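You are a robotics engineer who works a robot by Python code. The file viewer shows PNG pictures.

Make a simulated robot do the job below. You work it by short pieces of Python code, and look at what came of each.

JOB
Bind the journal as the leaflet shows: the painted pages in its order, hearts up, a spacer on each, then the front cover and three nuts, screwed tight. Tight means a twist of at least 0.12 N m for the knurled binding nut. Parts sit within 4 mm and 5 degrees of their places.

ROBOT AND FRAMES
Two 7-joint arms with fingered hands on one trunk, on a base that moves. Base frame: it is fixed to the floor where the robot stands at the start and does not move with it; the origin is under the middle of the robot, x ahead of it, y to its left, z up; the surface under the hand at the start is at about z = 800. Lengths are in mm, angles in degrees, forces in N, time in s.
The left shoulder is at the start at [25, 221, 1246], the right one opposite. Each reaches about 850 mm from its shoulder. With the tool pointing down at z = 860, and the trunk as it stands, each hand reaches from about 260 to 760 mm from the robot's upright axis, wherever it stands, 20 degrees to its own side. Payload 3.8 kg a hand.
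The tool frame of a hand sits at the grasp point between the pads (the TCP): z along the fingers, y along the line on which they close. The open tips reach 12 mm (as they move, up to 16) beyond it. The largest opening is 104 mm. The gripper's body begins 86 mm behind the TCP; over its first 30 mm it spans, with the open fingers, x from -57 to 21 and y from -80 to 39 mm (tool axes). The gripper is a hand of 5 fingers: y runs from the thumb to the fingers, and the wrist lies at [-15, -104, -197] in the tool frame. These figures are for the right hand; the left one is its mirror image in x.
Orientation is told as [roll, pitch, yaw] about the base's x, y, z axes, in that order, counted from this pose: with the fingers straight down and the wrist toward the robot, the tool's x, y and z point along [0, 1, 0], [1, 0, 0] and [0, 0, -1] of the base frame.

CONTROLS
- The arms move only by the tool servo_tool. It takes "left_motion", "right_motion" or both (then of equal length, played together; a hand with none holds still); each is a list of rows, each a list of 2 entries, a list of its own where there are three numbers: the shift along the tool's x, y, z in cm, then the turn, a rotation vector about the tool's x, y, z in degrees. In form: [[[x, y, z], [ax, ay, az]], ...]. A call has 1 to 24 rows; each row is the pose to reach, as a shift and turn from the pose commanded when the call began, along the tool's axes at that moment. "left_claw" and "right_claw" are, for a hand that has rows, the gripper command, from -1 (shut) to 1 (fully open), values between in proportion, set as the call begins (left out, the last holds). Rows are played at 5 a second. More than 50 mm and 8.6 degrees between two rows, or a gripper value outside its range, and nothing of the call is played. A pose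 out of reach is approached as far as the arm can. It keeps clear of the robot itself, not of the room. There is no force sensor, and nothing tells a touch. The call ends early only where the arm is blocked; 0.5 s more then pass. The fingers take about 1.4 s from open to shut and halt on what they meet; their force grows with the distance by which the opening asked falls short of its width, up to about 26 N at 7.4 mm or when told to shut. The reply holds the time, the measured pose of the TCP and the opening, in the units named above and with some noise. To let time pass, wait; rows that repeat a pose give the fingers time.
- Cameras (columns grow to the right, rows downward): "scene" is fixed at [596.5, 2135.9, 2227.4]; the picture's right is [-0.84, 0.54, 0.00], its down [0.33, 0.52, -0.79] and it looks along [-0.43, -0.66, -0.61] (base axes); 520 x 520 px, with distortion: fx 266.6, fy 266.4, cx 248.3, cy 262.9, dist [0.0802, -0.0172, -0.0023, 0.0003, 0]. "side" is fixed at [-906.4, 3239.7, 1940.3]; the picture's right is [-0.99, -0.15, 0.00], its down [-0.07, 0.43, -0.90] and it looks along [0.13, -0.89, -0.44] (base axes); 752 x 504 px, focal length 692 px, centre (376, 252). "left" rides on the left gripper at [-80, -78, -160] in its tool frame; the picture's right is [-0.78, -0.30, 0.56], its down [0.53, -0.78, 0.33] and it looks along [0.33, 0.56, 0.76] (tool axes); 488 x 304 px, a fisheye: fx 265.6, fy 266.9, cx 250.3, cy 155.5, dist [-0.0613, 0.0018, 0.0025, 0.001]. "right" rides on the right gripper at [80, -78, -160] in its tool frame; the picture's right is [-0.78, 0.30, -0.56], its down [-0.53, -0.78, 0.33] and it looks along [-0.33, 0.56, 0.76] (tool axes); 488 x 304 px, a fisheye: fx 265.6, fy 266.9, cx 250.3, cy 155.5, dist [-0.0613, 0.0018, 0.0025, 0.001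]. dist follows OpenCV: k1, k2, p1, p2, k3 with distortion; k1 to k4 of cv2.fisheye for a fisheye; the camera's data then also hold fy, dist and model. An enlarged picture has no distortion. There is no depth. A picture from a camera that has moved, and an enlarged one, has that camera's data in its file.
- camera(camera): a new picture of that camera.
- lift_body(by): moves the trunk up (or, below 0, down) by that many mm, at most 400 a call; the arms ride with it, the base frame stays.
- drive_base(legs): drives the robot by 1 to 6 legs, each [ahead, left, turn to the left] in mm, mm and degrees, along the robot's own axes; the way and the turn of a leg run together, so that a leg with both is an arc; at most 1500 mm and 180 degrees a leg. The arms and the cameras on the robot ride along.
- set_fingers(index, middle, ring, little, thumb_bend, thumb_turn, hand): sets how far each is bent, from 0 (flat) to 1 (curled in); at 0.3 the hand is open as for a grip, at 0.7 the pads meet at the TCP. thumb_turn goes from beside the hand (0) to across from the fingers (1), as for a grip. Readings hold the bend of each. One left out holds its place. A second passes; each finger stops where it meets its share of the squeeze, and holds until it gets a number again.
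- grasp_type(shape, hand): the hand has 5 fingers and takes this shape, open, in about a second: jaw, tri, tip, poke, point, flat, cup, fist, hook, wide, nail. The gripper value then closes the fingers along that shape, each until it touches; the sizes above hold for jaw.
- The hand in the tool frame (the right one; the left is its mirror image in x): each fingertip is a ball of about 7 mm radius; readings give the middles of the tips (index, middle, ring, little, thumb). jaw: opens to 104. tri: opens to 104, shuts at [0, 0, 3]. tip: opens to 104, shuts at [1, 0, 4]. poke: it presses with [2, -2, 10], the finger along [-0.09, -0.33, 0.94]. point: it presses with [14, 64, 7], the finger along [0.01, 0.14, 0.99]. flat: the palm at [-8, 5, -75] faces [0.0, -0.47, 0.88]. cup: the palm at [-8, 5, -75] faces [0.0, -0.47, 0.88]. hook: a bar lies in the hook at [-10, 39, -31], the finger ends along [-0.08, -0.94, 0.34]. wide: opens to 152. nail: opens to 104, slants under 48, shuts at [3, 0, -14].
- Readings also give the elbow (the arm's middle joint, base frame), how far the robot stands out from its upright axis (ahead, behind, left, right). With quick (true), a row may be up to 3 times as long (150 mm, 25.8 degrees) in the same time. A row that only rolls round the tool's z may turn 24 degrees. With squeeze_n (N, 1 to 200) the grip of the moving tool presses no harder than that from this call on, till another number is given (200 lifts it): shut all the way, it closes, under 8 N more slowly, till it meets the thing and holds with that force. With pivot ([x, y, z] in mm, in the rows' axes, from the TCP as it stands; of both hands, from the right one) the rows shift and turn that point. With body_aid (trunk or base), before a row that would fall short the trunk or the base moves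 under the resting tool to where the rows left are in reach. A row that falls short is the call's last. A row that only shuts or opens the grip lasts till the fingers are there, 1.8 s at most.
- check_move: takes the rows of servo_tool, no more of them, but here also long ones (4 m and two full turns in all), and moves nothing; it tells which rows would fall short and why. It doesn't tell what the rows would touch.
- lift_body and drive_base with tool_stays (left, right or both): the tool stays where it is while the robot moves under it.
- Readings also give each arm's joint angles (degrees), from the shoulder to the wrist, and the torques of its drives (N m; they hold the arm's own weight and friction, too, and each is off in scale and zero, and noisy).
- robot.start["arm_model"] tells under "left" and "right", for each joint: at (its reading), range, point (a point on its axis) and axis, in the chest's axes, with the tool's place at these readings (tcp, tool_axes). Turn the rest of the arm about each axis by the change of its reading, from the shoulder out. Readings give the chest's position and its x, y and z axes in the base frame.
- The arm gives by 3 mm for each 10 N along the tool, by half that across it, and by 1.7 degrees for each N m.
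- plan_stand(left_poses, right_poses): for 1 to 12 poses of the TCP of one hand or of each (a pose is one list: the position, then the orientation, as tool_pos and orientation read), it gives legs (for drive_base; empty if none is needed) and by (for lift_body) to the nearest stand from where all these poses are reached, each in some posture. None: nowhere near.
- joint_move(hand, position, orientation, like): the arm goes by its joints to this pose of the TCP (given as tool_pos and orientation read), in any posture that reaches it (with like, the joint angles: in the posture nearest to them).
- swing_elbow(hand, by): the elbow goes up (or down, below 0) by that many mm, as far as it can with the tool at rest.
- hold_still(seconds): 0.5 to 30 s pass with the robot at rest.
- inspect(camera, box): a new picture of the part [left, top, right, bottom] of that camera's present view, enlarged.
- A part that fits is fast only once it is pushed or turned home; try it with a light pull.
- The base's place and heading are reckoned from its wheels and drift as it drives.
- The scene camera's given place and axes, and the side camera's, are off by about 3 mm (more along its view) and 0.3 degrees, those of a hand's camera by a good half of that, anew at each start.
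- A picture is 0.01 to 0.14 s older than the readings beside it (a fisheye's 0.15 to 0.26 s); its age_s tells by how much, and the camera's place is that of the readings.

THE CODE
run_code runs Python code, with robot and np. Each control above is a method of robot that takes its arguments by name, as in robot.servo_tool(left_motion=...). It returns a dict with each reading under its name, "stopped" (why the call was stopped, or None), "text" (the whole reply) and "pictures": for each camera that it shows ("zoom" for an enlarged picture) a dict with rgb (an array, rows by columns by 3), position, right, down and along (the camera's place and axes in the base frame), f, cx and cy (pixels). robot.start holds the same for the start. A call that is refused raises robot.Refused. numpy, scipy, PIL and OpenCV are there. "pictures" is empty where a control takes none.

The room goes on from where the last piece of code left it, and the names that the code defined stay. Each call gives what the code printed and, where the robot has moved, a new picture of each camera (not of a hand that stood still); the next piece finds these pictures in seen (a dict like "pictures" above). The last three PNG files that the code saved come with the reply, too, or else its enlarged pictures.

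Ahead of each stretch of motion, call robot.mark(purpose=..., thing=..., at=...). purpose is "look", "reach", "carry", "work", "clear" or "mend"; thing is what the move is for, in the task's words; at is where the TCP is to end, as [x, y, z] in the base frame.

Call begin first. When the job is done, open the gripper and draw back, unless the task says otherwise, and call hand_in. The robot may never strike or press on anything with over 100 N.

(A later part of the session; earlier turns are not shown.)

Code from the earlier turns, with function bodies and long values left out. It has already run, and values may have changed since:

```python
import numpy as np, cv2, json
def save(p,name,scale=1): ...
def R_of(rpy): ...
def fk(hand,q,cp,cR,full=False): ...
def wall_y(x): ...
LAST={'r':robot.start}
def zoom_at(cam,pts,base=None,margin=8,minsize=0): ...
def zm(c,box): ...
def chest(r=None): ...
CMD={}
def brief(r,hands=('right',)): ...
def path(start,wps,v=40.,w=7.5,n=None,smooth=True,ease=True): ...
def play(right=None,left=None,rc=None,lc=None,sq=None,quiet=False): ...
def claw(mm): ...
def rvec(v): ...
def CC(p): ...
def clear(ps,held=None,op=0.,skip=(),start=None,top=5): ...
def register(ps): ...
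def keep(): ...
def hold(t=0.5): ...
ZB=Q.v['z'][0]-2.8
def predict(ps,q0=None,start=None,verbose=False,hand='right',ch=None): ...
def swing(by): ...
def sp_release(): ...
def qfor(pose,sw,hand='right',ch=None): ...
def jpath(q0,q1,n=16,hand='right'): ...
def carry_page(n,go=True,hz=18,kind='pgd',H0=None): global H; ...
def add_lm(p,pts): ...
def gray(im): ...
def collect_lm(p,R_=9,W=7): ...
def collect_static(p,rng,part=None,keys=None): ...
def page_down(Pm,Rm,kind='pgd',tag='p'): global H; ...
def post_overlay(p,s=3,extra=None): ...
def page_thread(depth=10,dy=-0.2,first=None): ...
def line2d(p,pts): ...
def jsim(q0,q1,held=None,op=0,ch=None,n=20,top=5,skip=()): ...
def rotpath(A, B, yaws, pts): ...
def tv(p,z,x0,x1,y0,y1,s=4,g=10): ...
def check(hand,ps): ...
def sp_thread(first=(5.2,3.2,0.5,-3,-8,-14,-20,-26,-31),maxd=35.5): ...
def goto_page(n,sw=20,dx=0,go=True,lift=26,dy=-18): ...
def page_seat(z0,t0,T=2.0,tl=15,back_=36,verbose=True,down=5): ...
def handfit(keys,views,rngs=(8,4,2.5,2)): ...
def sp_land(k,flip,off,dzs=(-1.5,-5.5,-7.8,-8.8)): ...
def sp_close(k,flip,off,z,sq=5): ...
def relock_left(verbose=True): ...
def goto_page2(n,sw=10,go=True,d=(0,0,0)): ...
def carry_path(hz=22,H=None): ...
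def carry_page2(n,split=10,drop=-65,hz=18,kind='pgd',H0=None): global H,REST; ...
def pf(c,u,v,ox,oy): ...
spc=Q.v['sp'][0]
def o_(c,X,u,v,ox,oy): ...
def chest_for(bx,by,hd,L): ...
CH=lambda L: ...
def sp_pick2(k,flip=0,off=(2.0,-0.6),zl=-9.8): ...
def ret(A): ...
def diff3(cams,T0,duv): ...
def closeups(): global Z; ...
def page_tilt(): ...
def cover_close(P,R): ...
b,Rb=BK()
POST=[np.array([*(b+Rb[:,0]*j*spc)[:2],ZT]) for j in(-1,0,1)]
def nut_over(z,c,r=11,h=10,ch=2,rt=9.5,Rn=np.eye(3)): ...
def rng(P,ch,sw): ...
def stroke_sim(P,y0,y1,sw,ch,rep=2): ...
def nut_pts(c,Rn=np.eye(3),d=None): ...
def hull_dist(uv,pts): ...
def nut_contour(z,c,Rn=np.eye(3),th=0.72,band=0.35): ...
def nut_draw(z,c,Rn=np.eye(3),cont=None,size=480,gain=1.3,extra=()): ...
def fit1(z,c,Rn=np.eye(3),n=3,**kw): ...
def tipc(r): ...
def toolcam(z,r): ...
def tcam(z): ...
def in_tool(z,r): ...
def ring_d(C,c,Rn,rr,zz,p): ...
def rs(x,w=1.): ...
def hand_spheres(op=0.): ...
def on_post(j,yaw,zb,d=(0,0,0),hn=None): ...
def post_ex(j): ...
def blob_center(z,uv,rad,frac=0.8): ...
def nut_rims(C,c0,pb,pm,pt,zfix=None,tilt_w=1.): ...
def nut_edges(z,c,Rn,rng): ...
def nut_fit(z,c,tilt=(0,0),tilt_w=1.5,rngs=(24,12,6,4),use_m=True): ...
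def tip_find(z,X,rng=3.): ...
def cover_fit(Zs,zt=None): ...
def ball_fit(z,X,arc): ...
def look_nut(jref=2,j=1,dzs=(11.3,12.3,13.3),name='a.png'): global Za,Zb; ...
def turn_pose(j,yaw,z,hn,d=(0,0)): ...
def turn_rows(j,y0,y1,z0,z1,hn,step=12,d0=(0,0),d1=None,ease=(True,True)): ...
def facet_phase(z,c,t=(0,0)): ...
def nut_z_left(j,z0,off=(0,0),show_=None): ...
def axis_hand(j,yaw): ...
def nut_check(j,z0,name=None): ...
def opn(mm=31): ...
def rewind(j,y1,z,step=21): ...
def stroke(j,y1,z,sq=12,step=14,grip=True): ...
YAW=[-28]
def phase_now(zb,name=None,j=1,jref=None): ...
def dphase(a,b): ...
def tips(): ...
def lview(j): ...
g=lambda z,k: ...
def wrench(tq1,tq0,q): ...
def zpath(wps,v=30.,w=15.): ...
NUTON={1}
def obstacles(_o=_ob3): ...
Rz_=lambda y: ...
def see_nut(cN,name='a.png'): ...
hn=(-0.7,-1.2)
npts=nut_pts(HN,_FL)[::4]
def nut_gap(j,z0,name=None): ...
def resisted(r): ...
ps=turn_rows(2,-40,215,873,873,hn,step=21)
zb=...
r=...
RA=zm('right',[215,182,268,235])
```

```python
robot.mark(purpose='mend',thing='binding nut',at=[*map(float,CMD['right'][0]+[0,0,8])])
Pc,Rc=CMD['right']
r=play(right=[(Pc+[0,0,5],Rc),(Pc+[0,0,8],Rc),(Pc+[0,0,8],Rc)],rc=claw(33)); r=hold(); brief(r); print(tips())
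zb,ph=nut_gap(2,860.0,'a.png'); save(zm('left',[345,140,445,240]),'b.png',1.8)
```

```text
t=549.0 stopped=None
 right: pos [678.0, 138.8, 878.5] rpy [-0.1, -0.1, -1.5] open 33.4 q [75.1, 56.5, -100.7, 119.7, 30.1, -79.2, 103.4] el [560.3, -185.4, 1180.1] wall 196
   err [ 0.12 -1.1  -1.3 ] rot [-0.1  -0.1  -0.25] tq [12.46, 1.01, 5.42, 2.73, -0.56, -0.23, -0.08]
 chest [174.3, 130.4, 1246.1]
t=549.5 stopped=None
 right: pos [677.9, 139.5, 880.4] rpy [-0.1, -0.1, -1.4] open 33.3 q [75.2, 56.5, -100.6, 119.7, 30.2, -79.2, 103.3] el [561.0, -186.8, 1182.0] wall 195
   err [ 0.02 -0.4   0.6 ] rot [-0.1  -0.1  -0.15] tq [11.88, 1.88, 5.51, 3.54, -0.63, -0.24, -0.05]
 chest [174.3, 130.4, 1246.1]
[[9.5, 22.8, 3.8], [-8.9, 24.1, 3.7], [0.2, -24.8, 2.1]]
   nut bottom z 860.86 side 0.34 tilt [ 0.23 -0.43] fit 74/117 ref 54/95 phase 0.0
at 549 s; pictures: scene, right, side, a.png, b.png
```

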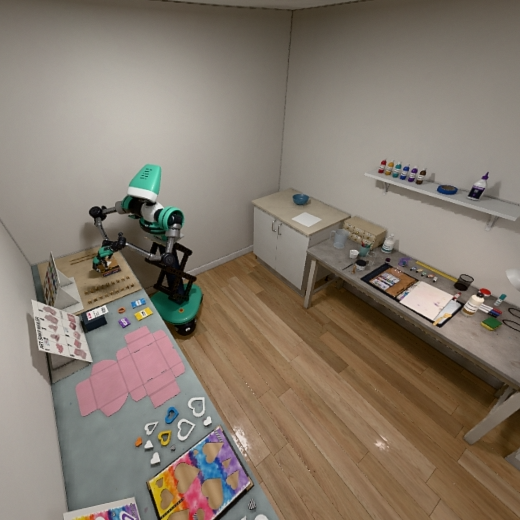

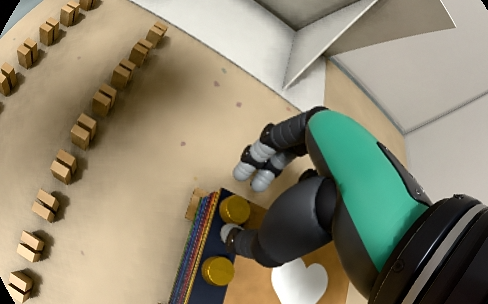

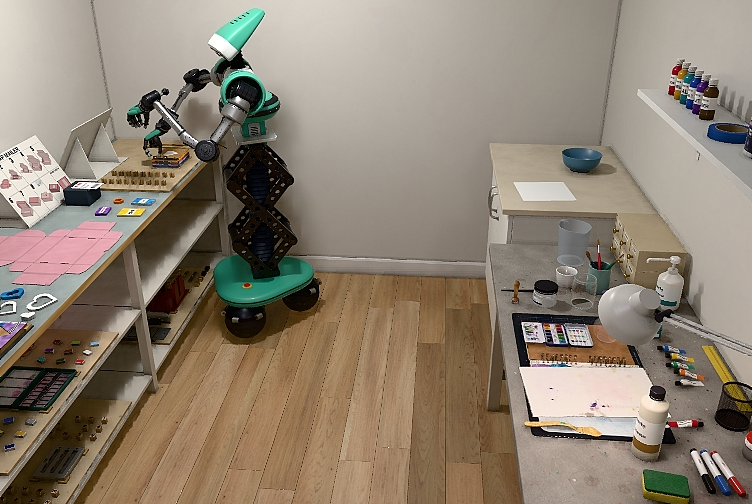

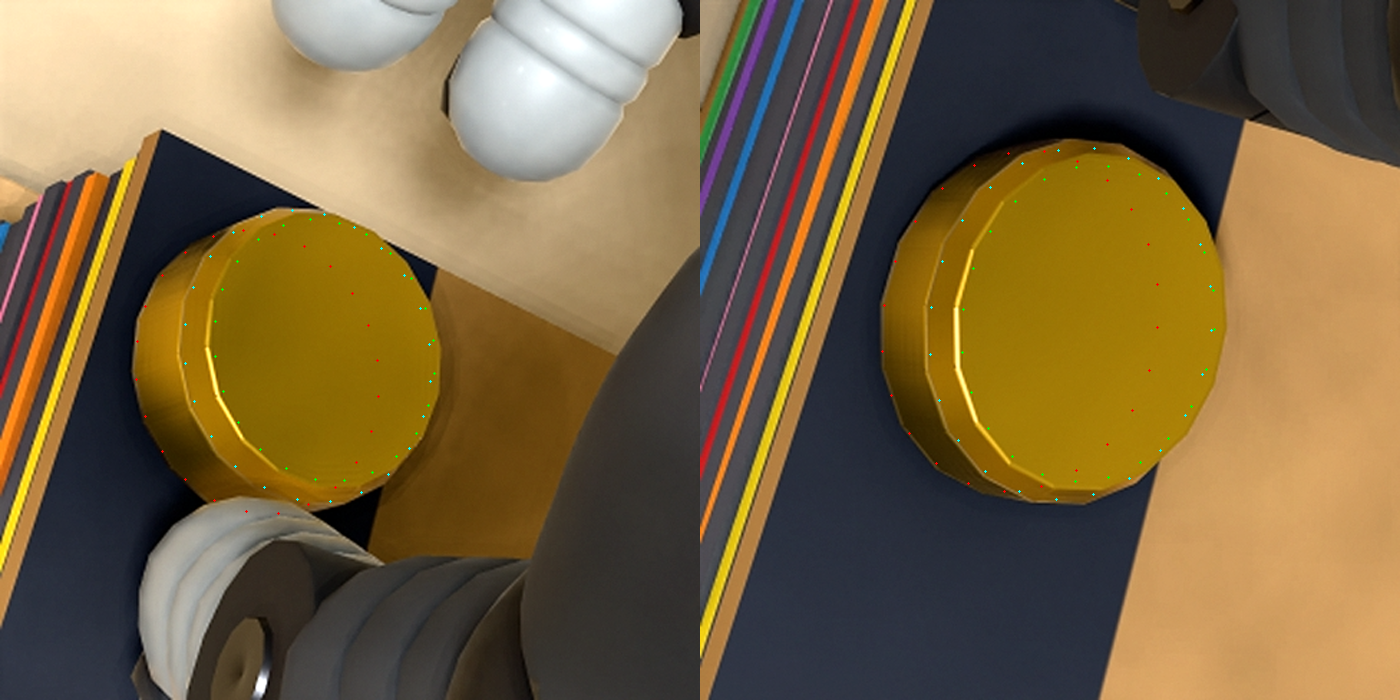

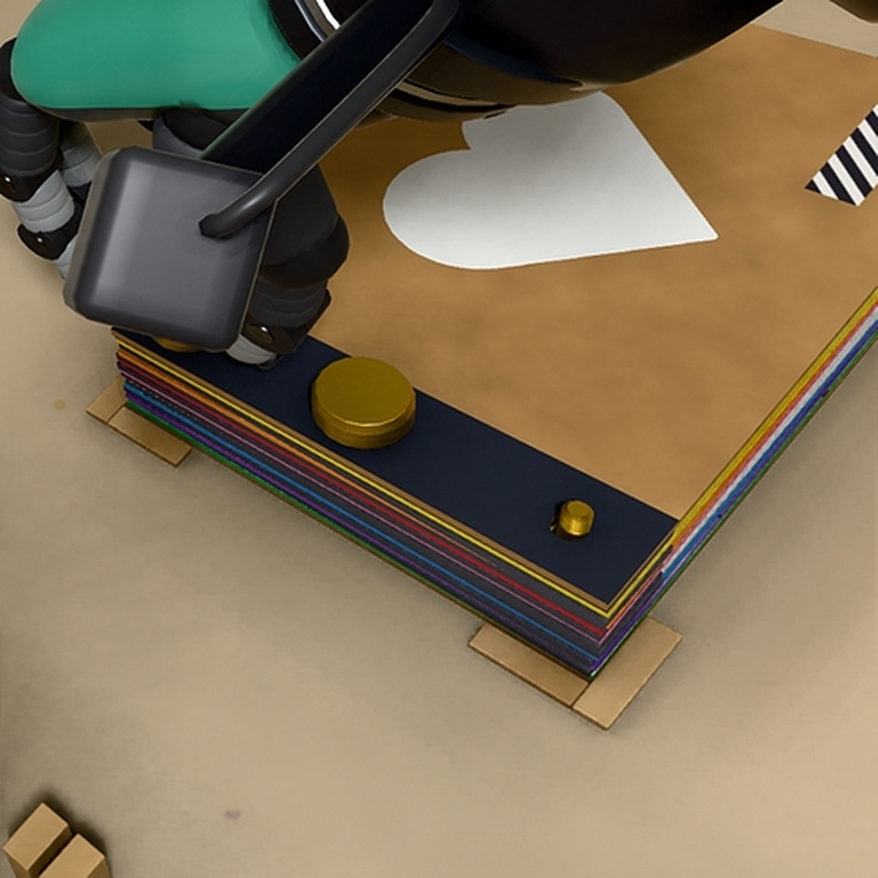

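```python
RA=zm('right',[205,182,265,242]); ph0=ph
robot.mark(purpose='work',thing='binding nut',at=[*map(float,POST[2][:2]),871.])
YAW[0]=-1.25; rewind(2,32.5,871.0,step=9)
r=stroke(2,-1.25,869.8,sq=20,step=9); print(tips()); tq_load=r['right_joint torques']; RB=zm('right',[205,182,265,242])
r=play(right=[turn_pose(2,-1.25,872,hn)]*2,rc=claw(33),quiet=True); r=hold(); wrench(tq_load,r['right_joint torques'],r['right_joint angles'])
zb,ph=nut_gap(2,860.0); RC=zm('right',[205,182,265,242])
save(np.hstack([g(RA,1.3),g(RB,1.3),g(RC,1.3)]),'a.png',.85)
```

```text
grip [-1.39 -2.34] 15.9 3.8 err [ 0.44  0.27 -0.3 ] tq7 -0.07
end  [-5.62  0.1 ] 14.1 2.2 err [-0.88  2.9   1.3 ] rot [ 0.2  -0.1   0.45] tq [10.23, 4.88, 4.23, 1.51, -0.44, -1.58, -0.16] q [  74.   56. -101.  118.   29.  -78.  104.] t 553.8
[[8.3, 2.4, 1.9], [-10.6, 13.3, 3.7], [-5.4, -14.0, 1.1]]
force N [ 1.4 -5.7 -2. ] clockwise twist N m 0.12 +- 0.06
   nut bottom z 860.45 side 0.15 tilt [0.92 0.  ] fit 104/125 ref 48/115 phase 2.0
at 556 s; pictures: scene, right, side, a.png
```

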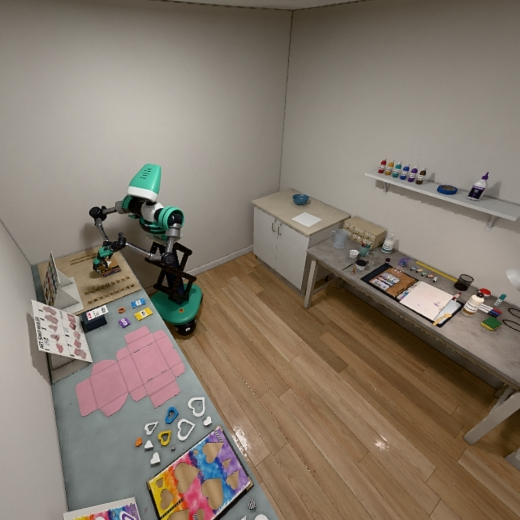

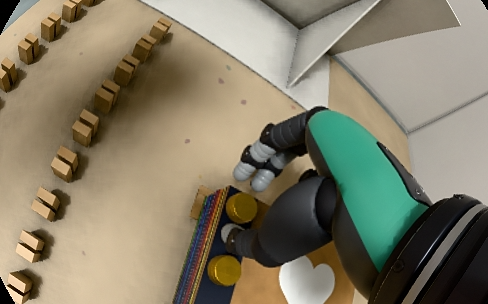

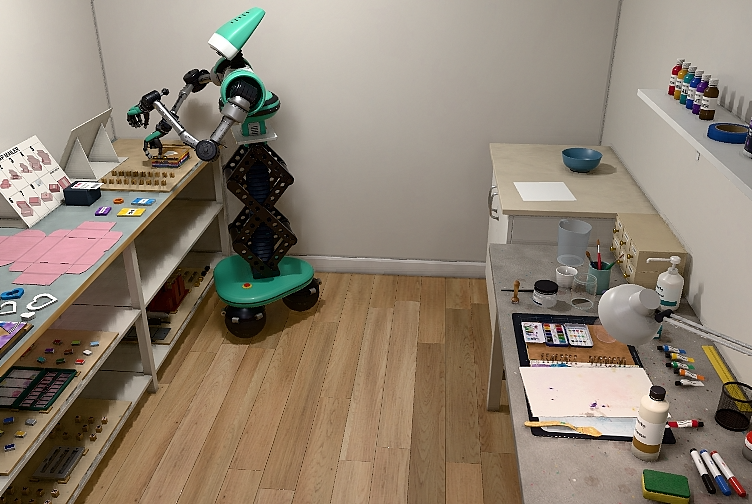

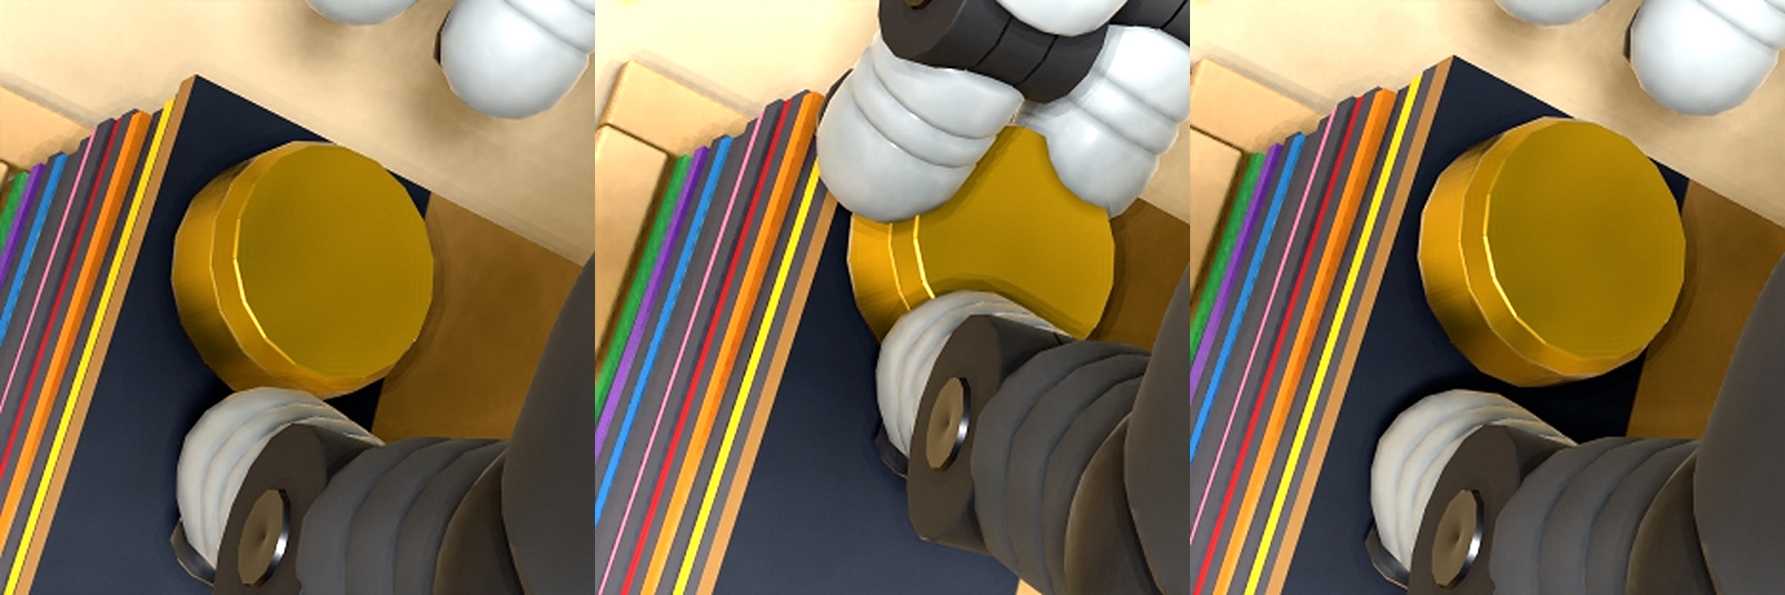

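```python
NUTON.add(2); qn=np.array(LAST['r']['right_joint angles']); Pc,Rc=CMD['right']
pl=robot.camera(camera='left')['pictures']['left']
cN=np.array([610.3,-251.5,ZB]); 
pa=path(CMD['right'],[(Pc+[0,0,22],Rc),(Pc+[-4,-22,42],Rc)],v=20,ease=False); oa=predict(pa); clear(pa,op=33,skip=('post1','nut2'))
for yp,sw in ((4,50),(4,62),(10,62)):
    Rg=Rz_(yp); Pg=cN-Rg@np.array([-0.8,-1.0,0]); tgt=(Pg+[0,0,80],Rg); q1=qfor(tgt,sw); print(yp,sw,q1.round())
    jsim(oa['q'],q1,op=33)
    pd=path(tgt,[(Pg+[0,0,11],Rg),(Pg+[0,0,100],Rg)],v=20); od=predict(pd,q1,tgt); clear(pd,op=33,start=tgt,skip=('N3','board'))
    for y0,s2 in((205,90),(210,100)):
        tg=turn_pose(0,y0,893,hn); q2=qfor(tg,s2); print('  ->',q2.round()); jsim(od['q'],q2,npts,op=15)
        predict([turn_pose(0,y0,876,hn)]+turn_rows(0,y0,-35,876,876,hn,step=14),q2,tg)
print('servo'); ps=path(CMD['right'],[(Pc+[0,0,22],Rc),(Pc+[-10,-60,32],Rc),(Pg+[5,40,75],Rg),(Pg+[0,0,30],Rg)],v=40); predict(ps)
```

```text
predict: margin 18 (joint 4, row 3) wall 172 elbow z min 1188 max step 4 end [ 78  63 -99 126  33 -80 101] [ 548 -210 1201]
clear: hand-stack 5@0.2, hand-spine 5@0.2, hand-nut1 7@0.2, hand-post0 15@0.2, hand-lefthand 48@1.0
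4 50 [-40.  15.  57. 126.  51. -67. -10.]
  jsim wall 172 tcp [(674, 119, 915), (625, 220, 946), (621, 251, 986), (667, 184, 984), (691, 7, 927), (611, -251, 895)]
clear: hand-leftwrist 8@7.0, hand-lefthand 25@8.0, hand-nut2 35@0.2, hand-nut1 36@0.2, hand-post1 40@0.2
predict: margin 16 (joint 4, row 10) wall 177 elbow z min 1025 max step 3 end [-41  17  59 128  52 -70  -9] [ 190 -226 1040]
clear: hand-rails -9@4.0, hand-wall 43@0.2, hand-stack 169@4.0, hand-spine 296@4.0, hand-post-1 304@4.0
  -> [  76.   43.  -94.   96.  106.  -98. -126.]
  jsim wall 177 tcp [(611, -251, 915), (658, 2, 900), (618, 185, 938), (553, 255, 943), (534, 226, 912), (576, 130, 893)]
clear: part-post-1 14@19.8, hand-post-1 17@20.0, part-stack 20@20.0, part-spine 20@20.0, hand-stack 22@19.8
predict: margin -3 (joint 6, row 20) wall 116 elbow z min 1080 max step 28 end [  45   43  -76  124   23 -118  129] [ 527 -146 1080]
  -> [  86.   40. -107.   96.  111.  -93. -132.]
  jsim wall 177 tcp [(611, -251, 915), (660, 29, 908), (604, 225, 959), (522, 291, 960), (510, 246, 913), (576, 130, 893)]
clear: hand-lefthand 3@10.2, part-post-1 13@19.8, hand-post-1 16@20.0, part-stack 20@19.2, part-spine 20@19.2
predict: margin 1 (joint 6, row 20) wall 121 elbow z min 1117 max step 31 end [  58   44  -89  124   32 -114  137] [ 554 -138 1117]
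4 62 [-50.  22.  55. 126.  54. -59.  -3.]
  jsim wall 147 tcp [(674, 119, 915), (617, 213, 931), (607, 241, 957), (647, 175, 949), (671, 1, 901), (611, -251, 895)]
clear: hand-stack 22@16.5, hand-leftwrist 30@7.0, hand-nut2 34@0.8, hand-nut1 35@0.2, hand-post1 37@1.0
predict: margin 15 (joint 1, row 10) wall 143 elbow z min 1060 max step 3 end [-51  22  58 128  56 -61  -2] [ 180 -261 1081]
clear: hand-rails -9@4.0, hand-wall 43@0.2, hand-stack 169@4.0, hand-spine 296@4.0, hand-post-1 304@4.0
  -> [  76.   43.  -94.   96.  106.  -98. -126.]
  jsim wall 143 tcp [(611, -251, 915), (637, -12, 875), (599, 169, 905), (540, 242, 918), (527, 219, 899), (576, 130, 893)]
clear: part-stack 0@4.0, hand-stack 2@4.0, part-nut1 11@6.8, part-post-1 12@19.5, hand-nut1 13@6.5
predict: margin -3 (joint 6, row 20) wall 116 elbow z min 1080 max step 28 end [  45   43  -76  124   23 -118  129] [ 527 -146 1080]
  -> [  86.   40. -107.   96.  111.  -93. -132.]
  jsim wall 143 tcp [(611, -251, 915), (638, 14, 881), (585, 209, 925), (511, 278, 934), (503, 239, 901), (576, 130, 893)]
clear: part-stack 4@3.5, hand-stack 6@3.5, part-post-1 13@19.8, hand-lefthand 14@17.5, hand-post-1 16@20.0
predict: margin 1 (joint 6, row 20) wall 121 elbow z min 1117 max step 31 end [  58   44  -89  124   32 -114  137] [ 554 -138 1117]
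10 62 [-50.  22.  56. 124.  60. -60. -12.]
  jsim wall 145 tcp [(674, 119, 915), (618, 210, 929), (607, 236, 954), (645, 172, 947), (668, 0, 900), (611, -251, 895)]
clear: hand-stack 21@16.5, hand-wall 33@20.0, hand-leftwrist 33@7.0, hand-nut2 33@1.0, hand-nut1 35@0.2
predict: margin 16 (joint 1, row 10) wall 141 elbow z min 1060 max step 3 end [-50  23  59 126  61 -62 -11] [ 184 -262 1081]
clear: hand-rails -9@4.0, hand-wall 33@0.2, hand-stack 178@4.0, hand-spine 305@4.0, hand-post-1 314@4.0
  -> [  76.   43.  -94.   96.  106.  -98. -126.]
  jsim wall 141 tcp [(611, -251, 915), (638, -13, 878), (601, 167, 908), (541, 242, 921), (527, 220, 901), (576, 130, 893)]
clear: part-stack 3@4.0, hand-stack 4@4.0, part-post-1 13@19.5, part-nut1 14@7.0, hand-nut1 16@7.0
predict: margin -3 (joint 6, row 20) wall 116 elbow z min 1080 max step 28 end [  45   43  -76  124   23 -118  129] [ 527 -146 1080]
  -> [  86.   40. -107.   96.  111.  -93. -132.]
  jsim wall 141 tcp [(611, -251, 915), (639, 13, 884), (588, 208, 927), (513, 278, 937), (504, 239, 903), (576, 130, 893)]
clear: part-stack 6@3.5, hand-stack 8@3.5, part-post-1 13@19.8, hand-lefthand 14@17.5, hand-post-1 16@20.0
predict: margin 1 (joint 6, row 20) wall 121 elbow z min 1117 max step 31 end [  58   44  -89  124   32 -114  137] [ 554 -138 1117]
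servo
predict: margin 6 (joint 4, row 6) wall 51 elbow z min 1189 max step 9 end [  69  122 -117  118   23  -10   65] [ 302 -344 1290]
at 556 s; pictures: none, as the robot has not moved
```

```python
yp=4; Rg=Rz_(yp); Pg=cN-Rg@np.array([-0.8,-1.0,0])
pa=path(CMD['right'],[(Pc+[0,0,22],Rc),(Pc+[-3,-12,36],Rc)],v=20,ease=False); oa=predict(pa)
for via,sw in (((655,20,912),45),((648,-30,912),45),((640,-70,910),50),((648,-30,912),35)):
    tv_=(np.array(via,float),Rz_(2)); q1=qfor(tv_,sw); print(via,sw,q1.round()); jsim(oa['q'],q1,op=33)
    pb_=path(tv_,[(Pg+[4,35,68],Rg),(Pg+[0,0,30],Rg)],v=36); ob=predict(pb_,q1,tv_); clear(pb_,op=33,start=tv_,skip=('N3',))
    # way back
    s0=pb_[-1]; pc_=path(s0,[(Pg+[0,0,11],Rg),(Pg+[0,0,45],Rg),(Pg+[-5,60,80],Rz_(20)),(np.array([590,-40,900.]),Rz_(60)),(np.array([582,50,905.]),Rz_(105))],v=40); oc=predict(pc_,ob['q'],s0)
    tg=turn_pose(0,205,891,hn); q2=qfor(tg,98); jsim(oc['q'],q2,npts,op=15)
```

```text
predict: margin 20 (joint 4, row 3) wall 182 elbow z min 1186 max step 3 end [ 77  60 -99 124  33 -81 101] [ 554 -200 1196]
(655, 20, 912) 45 [-16.  40.   2. 136.  13. -84.  48.]
  jsim wall 151 tcp [(675, 129, 909), (639, 181, 917), (623, 203, 930), (629, 186, 937), (646, 125, 929), (655, 20, 912)]
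clear: hand-nut2 28@0.8, hand-nut1 29@0.8, hand-post1 32@1.0, hand-post0 34@0.8, hand-stack 38@0.2
predict: margin 5 (joint 4, row 3) wall 116 elbow z min 1037 max step 11 end [-59  29  47 120  52 -43   4] [ 187 -287 1114]
clear: hand-rails 10@10.0, hand-board 18@10.0, hand-stack 39@2.0, hand-wall 43@10.0, hand-nut2 103@0.2
predict: margin 1 (joint 1, row 6) wall 60 elbow z min 1108 max step 7 end [-50  94  25 123 112 -42 -64] [ 466 -299 1245]
  jsim wall 78 tcp [(582, 50, 905), (586, 20, 884), (564, 55, 865), (537, 116, 861), (529, 149, 868), (576, 130, 891)]
clear: hand-stack -10@8.5, part-stack -8@8.0, hand-spine 5@17.8, part-post-1 5@19.2, part-spine 5@18.5
(648, -30, 912) 45 [-27.  35.  16. 139.  17. -79.  39.]
  jsim wall 148 tcp [(675, 129, 909), (629, 194, 921), (610, 220, 940), (622, 194, 948), (646, 110, 934), (648, -30, 912)]
clear: hand-nut2 28@0.8, hand-nut1 29@0.5, hand-post1 32@1.0, hand-post0 34@0.8, hand-stack 38@0.2
predict: margin 5 (joint 4, row 1) wall 131 elbow z min 1038 max step 9 end [-54  26  48 120  52 -47   0] [ 183 -272 1094]
clear: hand-rails 10@8.0, hand-board 19@8.0, hand-stack 40@0.5, hand-wall 43@8.0, hand-spine 150@0.2
predict: margin 6 (joint 1, row 5) wall 66 elbow z min 1088 max step 16 end [-36  99   9 123 118 -38 -67] [ 476 -291 1267]
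  jsim wall 81 tcp [(582, 50, 905), (586, 24, 886), (566, 57, 868), (540, 112, 862), (533, 142, 868), (576, 130, 891)]
clear: hand-stack -9@9.0, part-stack -7@8.2, hand-spine 2@17.5, part-spine 4@18.2, part-post-1 5@19.2
(640, -70, 910) 50 [-36.  33.  26. 139.  22. -74.  34.]
  jsim wall 137 tcp [(675, 129, 909), (622, 201, 921), (602, 226, 942), (618, 192, 948), (644, 90, 929), (640, -70, 910)]
clear: hand-nut2 28@0.8, hand-nut1 29@0.5, hand-post1 31@1.0, hand-post0 33@0.8, hand-stack 38@0.2
predict: margin 5 (joint 4, row 1) wall 130 elbow z min 1053 max step 8 end [-55  26  48 120  52 -47   0] [ 183 -273 1095]
clear: hand-rails 10@7.0, hand-board 18@7.0, hand-wall 43@7.0, hand-stack 50@0.2, hand-spine 187@0.2
predict: margin 6 (joint 1, row 5) wall 66 elbow z min 1090 max step 13 end [-37  98  10 123 117 -38 -67] [ 475 -292 1264]
  jsim wall 80 tcp [(582, 50, 905), (586, 25, 886), (565, 58, 867), (540, 113, 862), (533, 143, 868), (576, 130, 891)]
clear: hand-stack -9@9.0, part-stack -7@8.2, hand-spine 2@17.5, part-spine 4@18.2, part-post-1 5@19.2
(648, -30, 912) 35 [-24.  25.  17. 139.  14. -81.  30.]
  jsim wall 182 tcp [(675, 129, 909), (626, 208, 928), (605, 243, 957), (622, 219, 971), (652, 127, 950), (648, -30, 912)]
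clear: hand-leftwrist 22@9.0, hand-nut2 29@0.2, hand-nut1 29@0.2, hand-post1 33@0.8, hand-post0 34@0.5
predict: margin 5 (joint 4, row 1) wall 158 elbow z min 1010 max step 9 end [-47  20  49 120  50 -53  -7] [ 181 -244 1062]
clear: hand-rails 10@8.0, hand-board 19@8.0, hand-stack 40@0.5, hand-wall 43@8.0, hand-spine 150@0.2
predict: margin 10 (joint 4, row 9) wall 85 elbow z min 1058 max step 7 end [-15  64   2 123  91 -68 -58] [ 409 -296 1119]
  jsim wall 94 tcp [(582, 50, 905), (559, 100, 892), (536, 145, 887), (522, 169, 884), (532, 164, 881), (576, 130, 891)]
clear: part-post-1 8@19.2, part-stack 11@18.0, part-spine 11@18.2, hand-post-1 12@19.2, hand-stack 14@18.5
at 556 s; pictures: none, as the robot has not moved
```

```python
for sw in (20,30,40):
    s0=(Pc+[0,0,20],Rc); q1=qfor(s0,sw); el=fk('right',q1,*chest(),True)[2][3]; print(sw,q1.round(),el.round())
    pb_=path(s0,[(Pc+[-8,-50,34],Rc),(Pg+[8,70,80],Rg),(Pg+[1,8,52],Rg),(Pg+[0,0,30],Rg)],v=42); ob=predict(pb_,q1,s0); clear(pb_,op=33,start=s0,skip=('N3',)); print(len(pb_))
    s1=pb_[-1]; tg=turn_pose(0,205,889,hn)
    for ya,yb,yc in ((15,40,100),(10,25,70)):
        pc_=path(s1,[(Pg+[0,0,11],Rg),(Pg+[0,0,45],Rg),(Pg+[-3,70,78],Rz_(ya)),(np.array([592,-20,896.]),Rz_(yb)),(np.array([580,90,896.]),Rz_(yc)),(tg[0]+[0,-2,3],Rz_(130))],v=42,w=8.3); oc=predict(pc_,ob['q'],s1); print(len(pc_))
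        tg2=(tg[0]+[0,-2,3],Rz_(130)); q2=qfor(tg,98); jsim(oc['q'],q2,npts,op=15)
```

```text
20 [  6.  18. -18. 121.  -9. -92.  46.] [ 378. -109.  968.]
predict: margin 5 (joint 4, row 6) wall 141 elbow z min 970 max step 9 end [-52  23  48 120  51 -50  -3] [ 181 -260 1080]
clear: hand-rails 10@12.0, hand-nut2 16@0.2, hand-nut1 17@0.2, hand-board 18@12.0, hand-stack 22@0.2
12
predict: margin 4 (joint 4, row 7) wall 87 elbow z min 1062 max step 9 end [ 19  50 -27 111  86 -85 -70] [ 468 -212 1062]
20
  jsim wall 175 tcp [(576, 128, 892), (556, 160, 892), (542, 176, 891), (539, 176, 887), (550, 160, 885), (576, 130, 889)]
clear: part-post-1 7@18.8, hand-post-1 11@19.2, part-stack 13@17.2, part-spine 13@17.2, hand-stack 15@18.5
predict: margin 1 (joint 4, row 7) wall 113 elbow z min 1055 max step 8 end [ 17  48 -25 111  85 -87 -70] [ 464 -208 1055]
21
  jsim wall 179 tcp [(576, 128, 892), (555, 163, 894), (540, 180, 892), (537, 179, 888), (549, 161, 886), (576, 130, 889)]
clear: part-post-1 8@18.8, hand-post-1 12@19.5, part-stack 13@17.2, part-spine 13@17.5, hand-stack 16@18.8
30 [  9.  26. -23. 121.  -3. -93.  54.] [ 407. -137.  985.]
predict: margin 5 (joint 1, row 11) wall 110 elbow z min 989 max step 11 end [-60  30  47 120  52 -42   5] [ 189 -292 1121]
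clear: hand-rails 10@12.0, hand-nut2 16@0.2, hand-nut1 17@0.2, hand-board 18@12.0, hand-stack 22@0.2
12
predict: margin -4 (joint 1, row 20) wall 65 elbow z min 1115 max step 15 end [-70 122  42 111 132 -42 -86] [ 559 -197 1275]
20
  jsim wall 81 tcp [(576, 128, 892), (645, -17, 906), (622, -51, 881), (579, 28, 855), (547, 115, 861), (576, 130, 889)]
clear: hand-stack -21@13.0, part-stack -19@12.0, hand-spine -6@16.2, hand-post-1 -1@18.5, part-spine 0@18.2
predict: margin 1 (joint 4, row 7) wall 83 elbow z min 1074 max step 11 end [ 21  52 -31 111  88 -82 -70] [ 475 -218 1074]
21
  jsim wall 168 tcp [(576, 128, 892), (557, 156, 890), (544, 171, 888), (541, 171, 885), (551, 157, 884), (576, 130, 889)]
clear: part-post-1 7@18.5, hand-post-1 11@19.2, part-spine 12@17.0, part-stack 12@17.0, hand-stack 15@18.2
40 [ 14.  35. -30. 121.   3. -93.  63.] [ 436. -161. 1008.]
predict: margin -5 (joint 1, row 11) wall 82 elbow z min 1015 max step 16 end [-70  38  47 120  51 -34  16] [ 206 -318 1166]
clear: hand-rails 10@12.0, hand-nut2 16@0.2, hand-nut1 17@0.2, hand-board 18@12.0, hand-stack 22@0.2
12
predict: margin -11 (joint 1, row 20) wall 56 elbow z min 1157 max step 12 end [-77 118  50 111 127 -45 -82] [ 555 -207 1257]
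20
  jsim wall 81 tcp [(576, 128, 892), (643, -19, 902), (621, -54, 878), (578, 26, 852), (546, 117, 860), (576, 130, 889)]
clear: hand-stack -23@12.8, part-stack -21@11.8, hand-spine -6@17.2, hand-post-1 0@18.5, part-spine 1@18.2
predict: margin -20 (joint 2, row 21) wall 65 elbow z min 1142 max step 16 end [-50 167  -1 111  43  40  26] [ 554   -9 1396]
21
  jsim wall 74 tcp [(576, 128, 892), (820, -70, 1002), (805, -251, 962), (717, -172, 827), (637, 27, 807), (576, 130, 889)]
clear: hand-stack -35@15.2, hand-board -32@14.2, part-stack -25@17.8, part-board -25@15.0, hand-spine -9@18.8
at 556 s; pictures: none, as the robot has not moved
```

```python
import io,contextlib
def quiet(f,*a,**k):
    with contextlib.redirect_stdout(io.StringIO()): return f(*a,**k)
s0=(Pc+[0,0,20],Rc); q1=qfor(s0,22)
pb_=path(s0,[(np.array([676,80,902.]),Rc),(np.array([665,-60,900.]),Rg),(Pg+[18,60,76],Rg),(Pg+[2,8,52],Rg),(Pg+[0,0,30],Rg)],v=42); ob=predict(pb_,q1,s0); clear(pb_,op=33,start=s0,skip=('N3',)); print(len(pb_))
s1=pb_[-1]; tg=turn_pose(0,205,889,hn); q2=qfor(tg,98); ch=chest(); res=[]
for via in ((640,-120,905),(640,-50,905),(620,20,905),(600,80,903),(590,110,900)):
    for yv in (20,50,80,110,140):
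        via=np.array(via,float); pc_=path(s1,[(Pg+[0,0,11],Rg),(Pg+[0,0,45],Rg),(Pg+[22,60,80],Rz_(8)),((Pg+[22,60,80]+via)/2+[15,0,3],Rz_(8+(yv-8)*.3)),(via,Rz_(yv))],v=42,w=8.3)
        oc=quiet(predict,pc_,ob['q'],s1); F=[fk('right',oc['q']*(1-t)+q2*t,*ch,True) for t in np.linspace(0,1,21)]; T=np.array([f[0] for f in F]); el=np.array([f[2][3] for f in F])
        L=np.linalg.norm(np.diff(T,axis=0),axis=1).sum()-np.linalg.norm(T[-1]-T[0]); res.append((round(L),via.tolist(),yv,round(oc['w']),round(oc['m']),round((el[:,1]-wall_y(el[:,0])).min()),round(T[:,2].min()),len(pc_)))
for x in sorted(res)[:16]: print(x)
```

```text
predict: margin 10 (joint 4, row 6) wall 139 elbow z min 974 max step 9 end [-51  23  48 120  51 -50  -3] [ 181 -260 1080]
clear: hand-rails 10@12.0, hand-nut2 16@0.2, hand-nut1 17@0.2, hand-board 18@12.0, hand-stack 22@0.2
12
(30, [640.0, -50.0, 905.0], 140, 76, 13, 105, 885, 21)
(38, [640.0, -120.0, 905.0], 140, 73, 13, 81, 863, 21)
(48, [620.0, 20.0, 905.0], 140, 77, 13, 130, 888, 21)
(75, [600.0, 80.0, 903.0], 140, 80, 13, 160, 889, 21)
(86, [640.0, -50.0, 905.0], 110, 77, 13, 79, 876, 17)
(87, [620.0, 20.0, 905.0], 110, 79, 13, 93, 881, 17)
(93, [590.0, 110.0, 900.0], 140, 82, 12, 178, 888, 21)
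(95, [640.0, -120.0, 905.0], 110, 73, 13, 73, 871, 17)
(107, [600.0, 80.0, 903.0], 110, 84, 11, 120, 882, 17)
(124, [590.0, 110.0, 900.0], 110, 89, 10, 139, 882, 17)
(144, [600.0, 80.0, 903.0], 80, 94, 9, 100, 872, 14)
(151, [620.0, 20.0, 905.0], 80, 83, 12, 83, 877, 13)
(156, [590.0, 110.0, 900.0], 80, 101, 7, 118, 871, 14)
(163, [640.0, -50.0, 905.0], 80, 78, 13, 78, 881, 13)
(177, [640.0, -120.0, 905.0], 80, 78, 13, 78, 878, 13)
(195, [600.0, 80.0, 903.0], 50, 116, 6, 121, 866, 12)
at 556 s; pictures: none, as the robot has not moved
```

```python
robot.mark(purpose='clear',thing='binding nut',at=[*map(float,s0[0])])
r=play(right=[(Pc+[0,0,9],Rc),s0],quiet=True)
robot.mark(purpose='reach',thing='binding nut',at=[*map(float,Pg+[0,0,11.5])])
r=swing(972-r['right_elbow'][2]); o=predict(pb_)
if o['w']>110 and o['m']>4:
    r=play(right=pb_); r=hold(); brief(r); c,ct=see_nut(cN)
    save(zm('left',[440,60,488,108]),'b.png',1.4)
```

```text
t=559.9 stopped=None
 right: pos [678.3, 139.2, 891.8] rpy [0.0, 0.1, -1.3] open 32.9 q [8.0, 23.1, -20.9, 120.7, -4.9, -92.8, 50.9] el [399.0, -122.8, 977.1] wall 268
   err [ 0.42 -0.7  -0.2 ] rot [ 0.    0.1  -0.05] tq [9.16, 2.25, 1.31, 7.41, -0.55, 0.41, -0.03]
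 chest [174.0, 128.7, 1247.5]
predict: margin 10 (joint 4, row 6) wall 125 elbow z min 979 max step 10 end [-54  26  48 120  52 -47   0] [ 182 -273 1092]
t=562.7 stopped=None
 right: pos [610.4, -251.0, 845.2] rpy [0.1, 0.1, 3.8] open 32.9 q [-50.2, 22.0, 48.8, 120.0, 51.2, -51.3, -4.0] el [180.4, -254.9, 1071.2] wall 149
   err [-0.84 -0.37  0.54] rot [ 0.09  0.11 -0.2 ] tq [-2.28, 5.78, 4.69, 6.15, 0.02, 0.72, 0.0]
 chest [174.0, 128.7, 1247.3]
t=563.2 stopped=None
 right: pos [610.6, -250.9, 845.3] rpy [0.1, 0.1, 3.7] open 32.9 q [-50.2, 22.0, 48.8, 120.1, 51.0, -51.3, -3.9] el [180.1, -257.0, 1073.0] wall 147
   err [-0.64 -0.27  0.64] rot [ 0.09  0.11 -0.3 ] tq [-2.33, 5.33, 4.75, 6.38, 0.14, 0.71, -0.03]
 chest [174.0, 128.7, 1247.3]
nut [ 610.29 -253.07  814.66] [-0.49 -0.45] 81 115 TCP by reading [ 610.6 -250.9  845.3] by camera [ 611.8  -251.64  844.22] nut in tool [-1.38 -1.55 29.57]
at 563 s; pictures: scene, right, side, a.png, b.png
```

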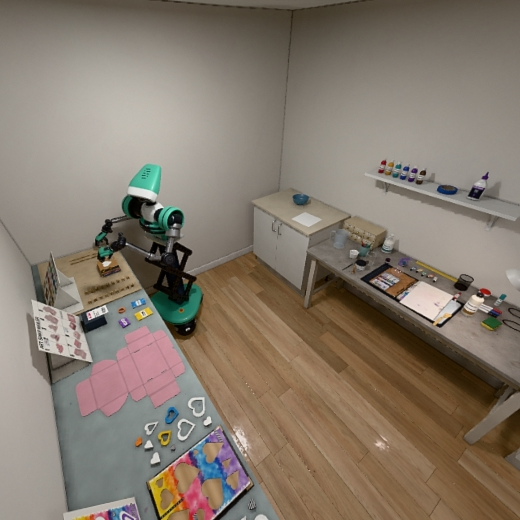

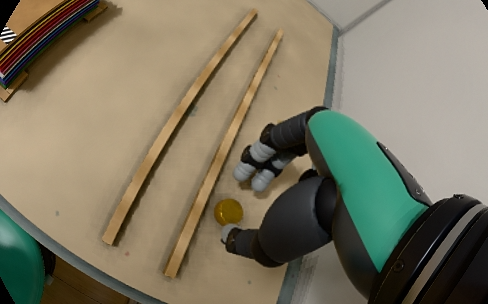

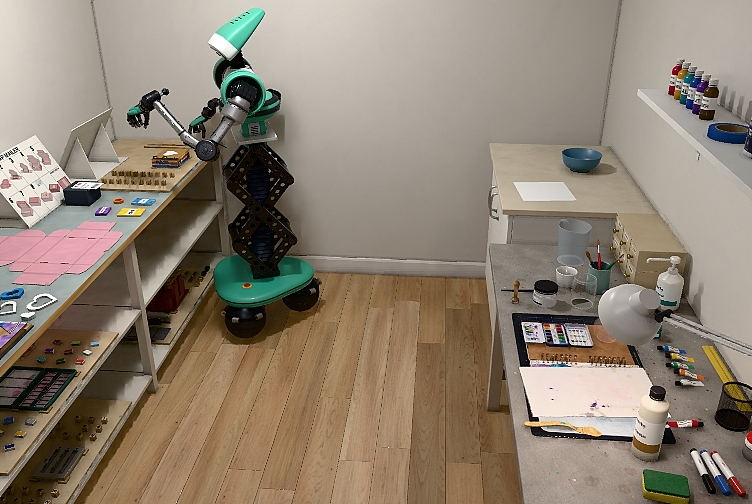

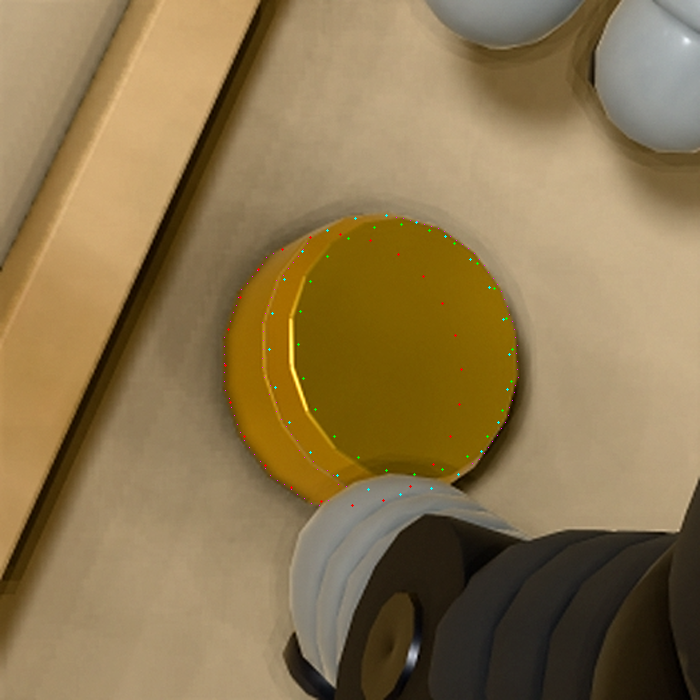

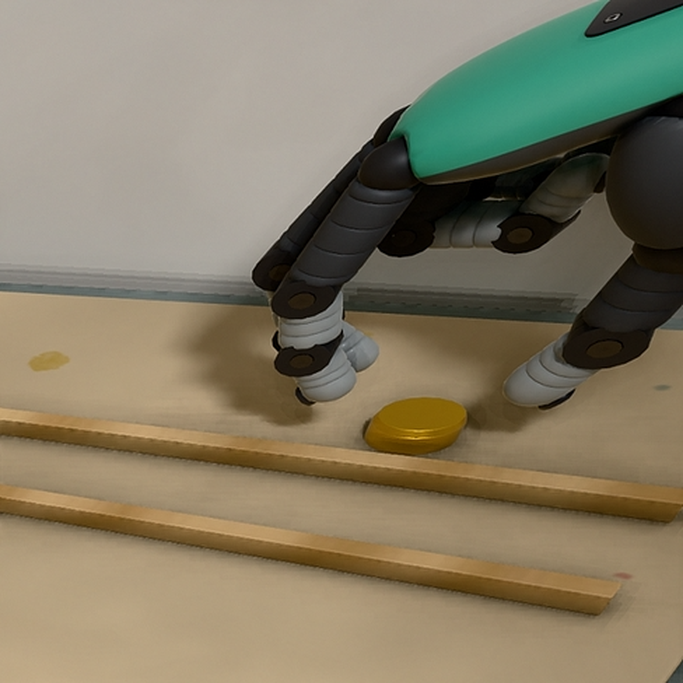

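```python
Pg=CMD['right'][0]+[0.0,-1.9,0]; Pg[2]=0
r=play(right=[(Pg+[0,0,z],Rg) for z in (837,830,826.8,825.4)])
r=play(right=[CMD['right']],rc=-1,sq=10); print(tips(),tipc(r))
if tipc(r)[1]>17.3: r=hold(); print(tips(),tipc(r))
save(zm('right',[205,175,275,245]),'a.png',1.4)
# plan the way back, without moving
qn=np.array(LAST['r']['right_joint angles']); ch=chest(); s1=CMD['right']; tg=turn_pose(0,205,889,hn); q2=qfor(tg,98)
pl_=[(Pg+[0,0,825.4+dz],Rg) for dz in(8,17,30,48,66,80)]; ol=predict(pl_); res=[]
for via in ((625,-130,912),(615,-60,912),(600,10,908),(590,60,905)):
    for yv in (60,90,120,150):
        for sw in (30,45,60):
            tv_=(np.array(via,float),Rz_(yv))
            try: q1=qfor(tv_,sw)
            except: continue
            out=[]
            for a,c_ in ((ol['q'],q1),(q1,q2)):
                F=[fk('right',a*(1-t)+c_*t,*ch,True) for t in np.linspace(0,1,21)]; T=np.array([f[0] for f in F]); el=np.array([f[2][3] for f in F])
                out.append((np.linalg.norm(np.diff(T,axis=0),axis=1).sum(),(el[:,1]-wall_y(el[:,0])).min(),T[:,2].min(),max(np.degrees(np.arccos(-f[1][2,2])) for f in F)))
            out=np.array(out); res.append((round(out[:,0].sum()-np.linalg.norm(tg[0]-pl_[-1][0])),via,yv,sw,round(out[:,1].min()),out[:,2].round().tolist(),round(out[:,3].max())))
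for x in sorted(res)[:14]: print(x)
```

```text
t=564.1 stopped=None
 right: pos [610.8, -252.4, 826.5] rpy [0.1, 0.1, 3.7] open 32.9 q [-49.1, 21.7, 46.5, 117.4, 50.1, -49.0, -5.1] el [185.1, -252.4, 1069.9] wall 151
   err [-0.44  0.13  1.1 ] rot [ 0.09  0.11 -0.3 ] tq [-2.34, 4.68, 3.57, 5.13, 0.04, 0.54, -0.09]
 chest [173.9, 128.8, 1247.3]
t=564.8 stopped=None
 right: pos [610.4, -253.0, 826.3] rpy [0.1, 0.2, 3.7] open 17.7 q [-49.1, 21.8, 46.5, 117.4, 50.1, -49.2, -5.0] el [185.1, -252.4, 1069.9] wall 151
   err [-0.84 -0.47  0.9 ] rot [ 0.09  0.21 -0.3 ] tq [-2.84, 5.66, 4.04, 5.7, 0.14, 0.55, -0.01]
 chest [174.3, 130.4, 1247.4]
[[9.3, 14.9, 3.2], [-9.0, 16.4, 3.4], [0.4, -20.1, 3.9]] (array([-1.22, -1.06]), np.float64(19.112091420212607), np.float64(3.5))
[[9.1, 10.3, 4.1], [-8.6, 13.9, 3.5], [-0.8, -17.6, 2.8]] (array([-2.48, -1.3 ]), np.float64(16.386748597666987), np.float64(3.4666666666666663))
predict: margin 13 (joint 1, row 6) wall 137 elbow z min 1070 max step 3 end [-53  24  57 127  56 -59  -1] [ 180 -266 1088]
Traceback (most recent call last):
  File "code246", line 19, in <module>
    out=np.array(out); res.append((round(out[:,0].sum()-np.linalg.norm(tg[0]-pl_[-1][0])),via,yv,sw,round(out[:,1].min()),out[:,2].round().tolist(),round(out[:,3].max())))
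                                                                                                                                                    ~~~~~^^^^^^^^^^^^^^^^
ValueError: cannot convert float NaN to integer
at 565 s; pictures: scene, right, side, a.png
```

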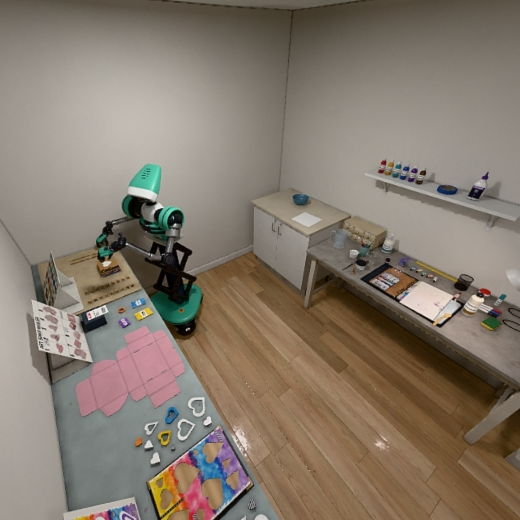

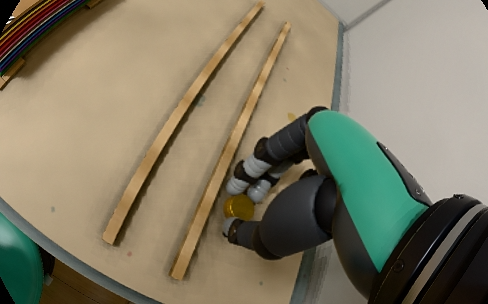

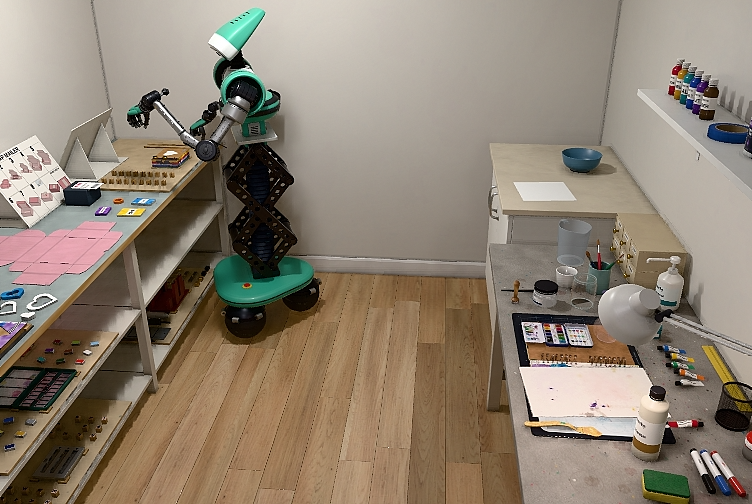

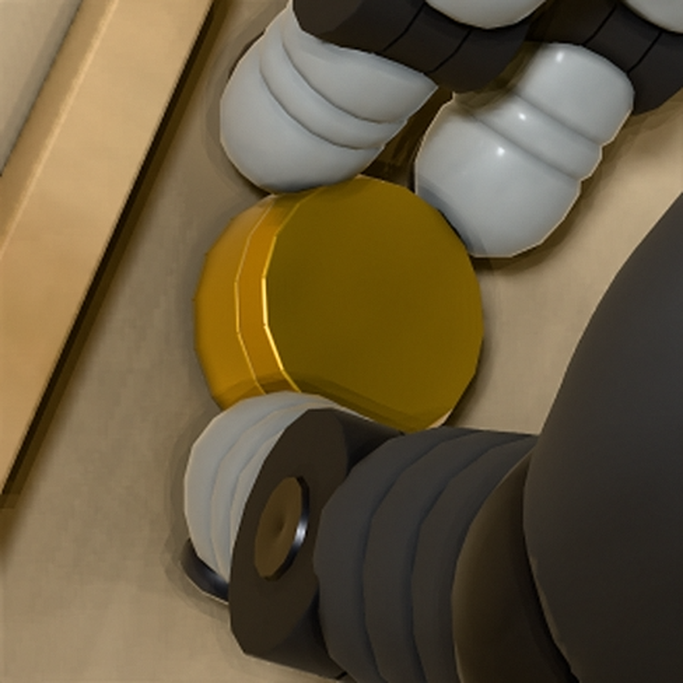

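```python
res=[]
for via in ((625,-130,912),(615,-60,912),(600,10,908),(590,60,905)):
    for yv in (60,90,120,150):
        for sw in (30,45,60):
            tv_=(np.array(via,float),Rz_(yv))
            try: q1=qfor(tv_,sw)
            except: continue
            out=[]
            for a,c_ in ((ol['q'],q1),(q1,q2)):
                F=[fk('right',a*(1-t)+c_*t,*ch,True) for t in np.linspace(0,1,21)]; T=np.array([f[0] for f in F]); el=np.array([f[2][3] for f in F])
                out.append((np.linalg.norm(np.diff(T,axis=0),axis=1).sum(),(el[:,1]-wall_y(el[:,0])).min(),T[:,2].min(),max(np.degrees(np.arccos(min(1,-f[1][2,2]))) for f in F)))
            out=np.array(out); res.append((round(out[:,0].sum()-np.linalg.norm(tg[0]-pl_[-1][0])),via,yv,sw,round(out[:,1].min()),out[:,2].round().tolist(),round(out[:,3].max()),round(q1[5])))
for x in sorted(res)[:16]: print(x)
```

```text
(106, (600, 10, 908), 150, 60, 136, [871.0, 889.0], 10, -105)
(108, (615, -60, 912), 150, 60, 128, [868.0, 889.0], 13, -112)
(111, (590, 60, 905), 150, 60, 137, [871.0, 889.0], 8, -101)
(120, (625, -130, 912), 150, 60, 117, [863.0, 889.0], 15, -118)
(139, (615, -60, 912), 120, 60, 112, [881.0, 889.0], 16, -98)
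(140, (600, 10, 908), 120, 60, 122, [884.0, 888.0], 13, -90)
(142, (625, -130, 912), 120, 60, 106, [876.0, 889.0], 18, -104)
(143, (600, 10, 908), 150, 45, 137, [861.0, 889.0], 10, -117)
(144, (590, 60, 905), 120, 60, 132, [884.0, 887.0], 10, -85)
(146, (590, 60, 905), 150, 45, 137, [860.0, 889.0], 9, -112)
(148, (615, -60, 912), 150, 45, 137, [861.0, 889.0], 13, -123)
(160, (625, -130, 912), 150, 45, 137, [859.0, 889.0], 14, -128)
(184, (615, -60, 912), 120, 45, 137, [875.0, 889.0], 16, -109)
(186, (600, 10, 908), 120, 45, 137, [875.0, 889.0], 14, -102)
(186, (625, -130, 912), 120, 45, 136, [872.0, 889.0], 17, -115)
(190, (590, 60, 905), 120, 45, 137, [874.0, 889.0], 11, -97)
at 565 s; pictures: none, as the robot has not moved
```

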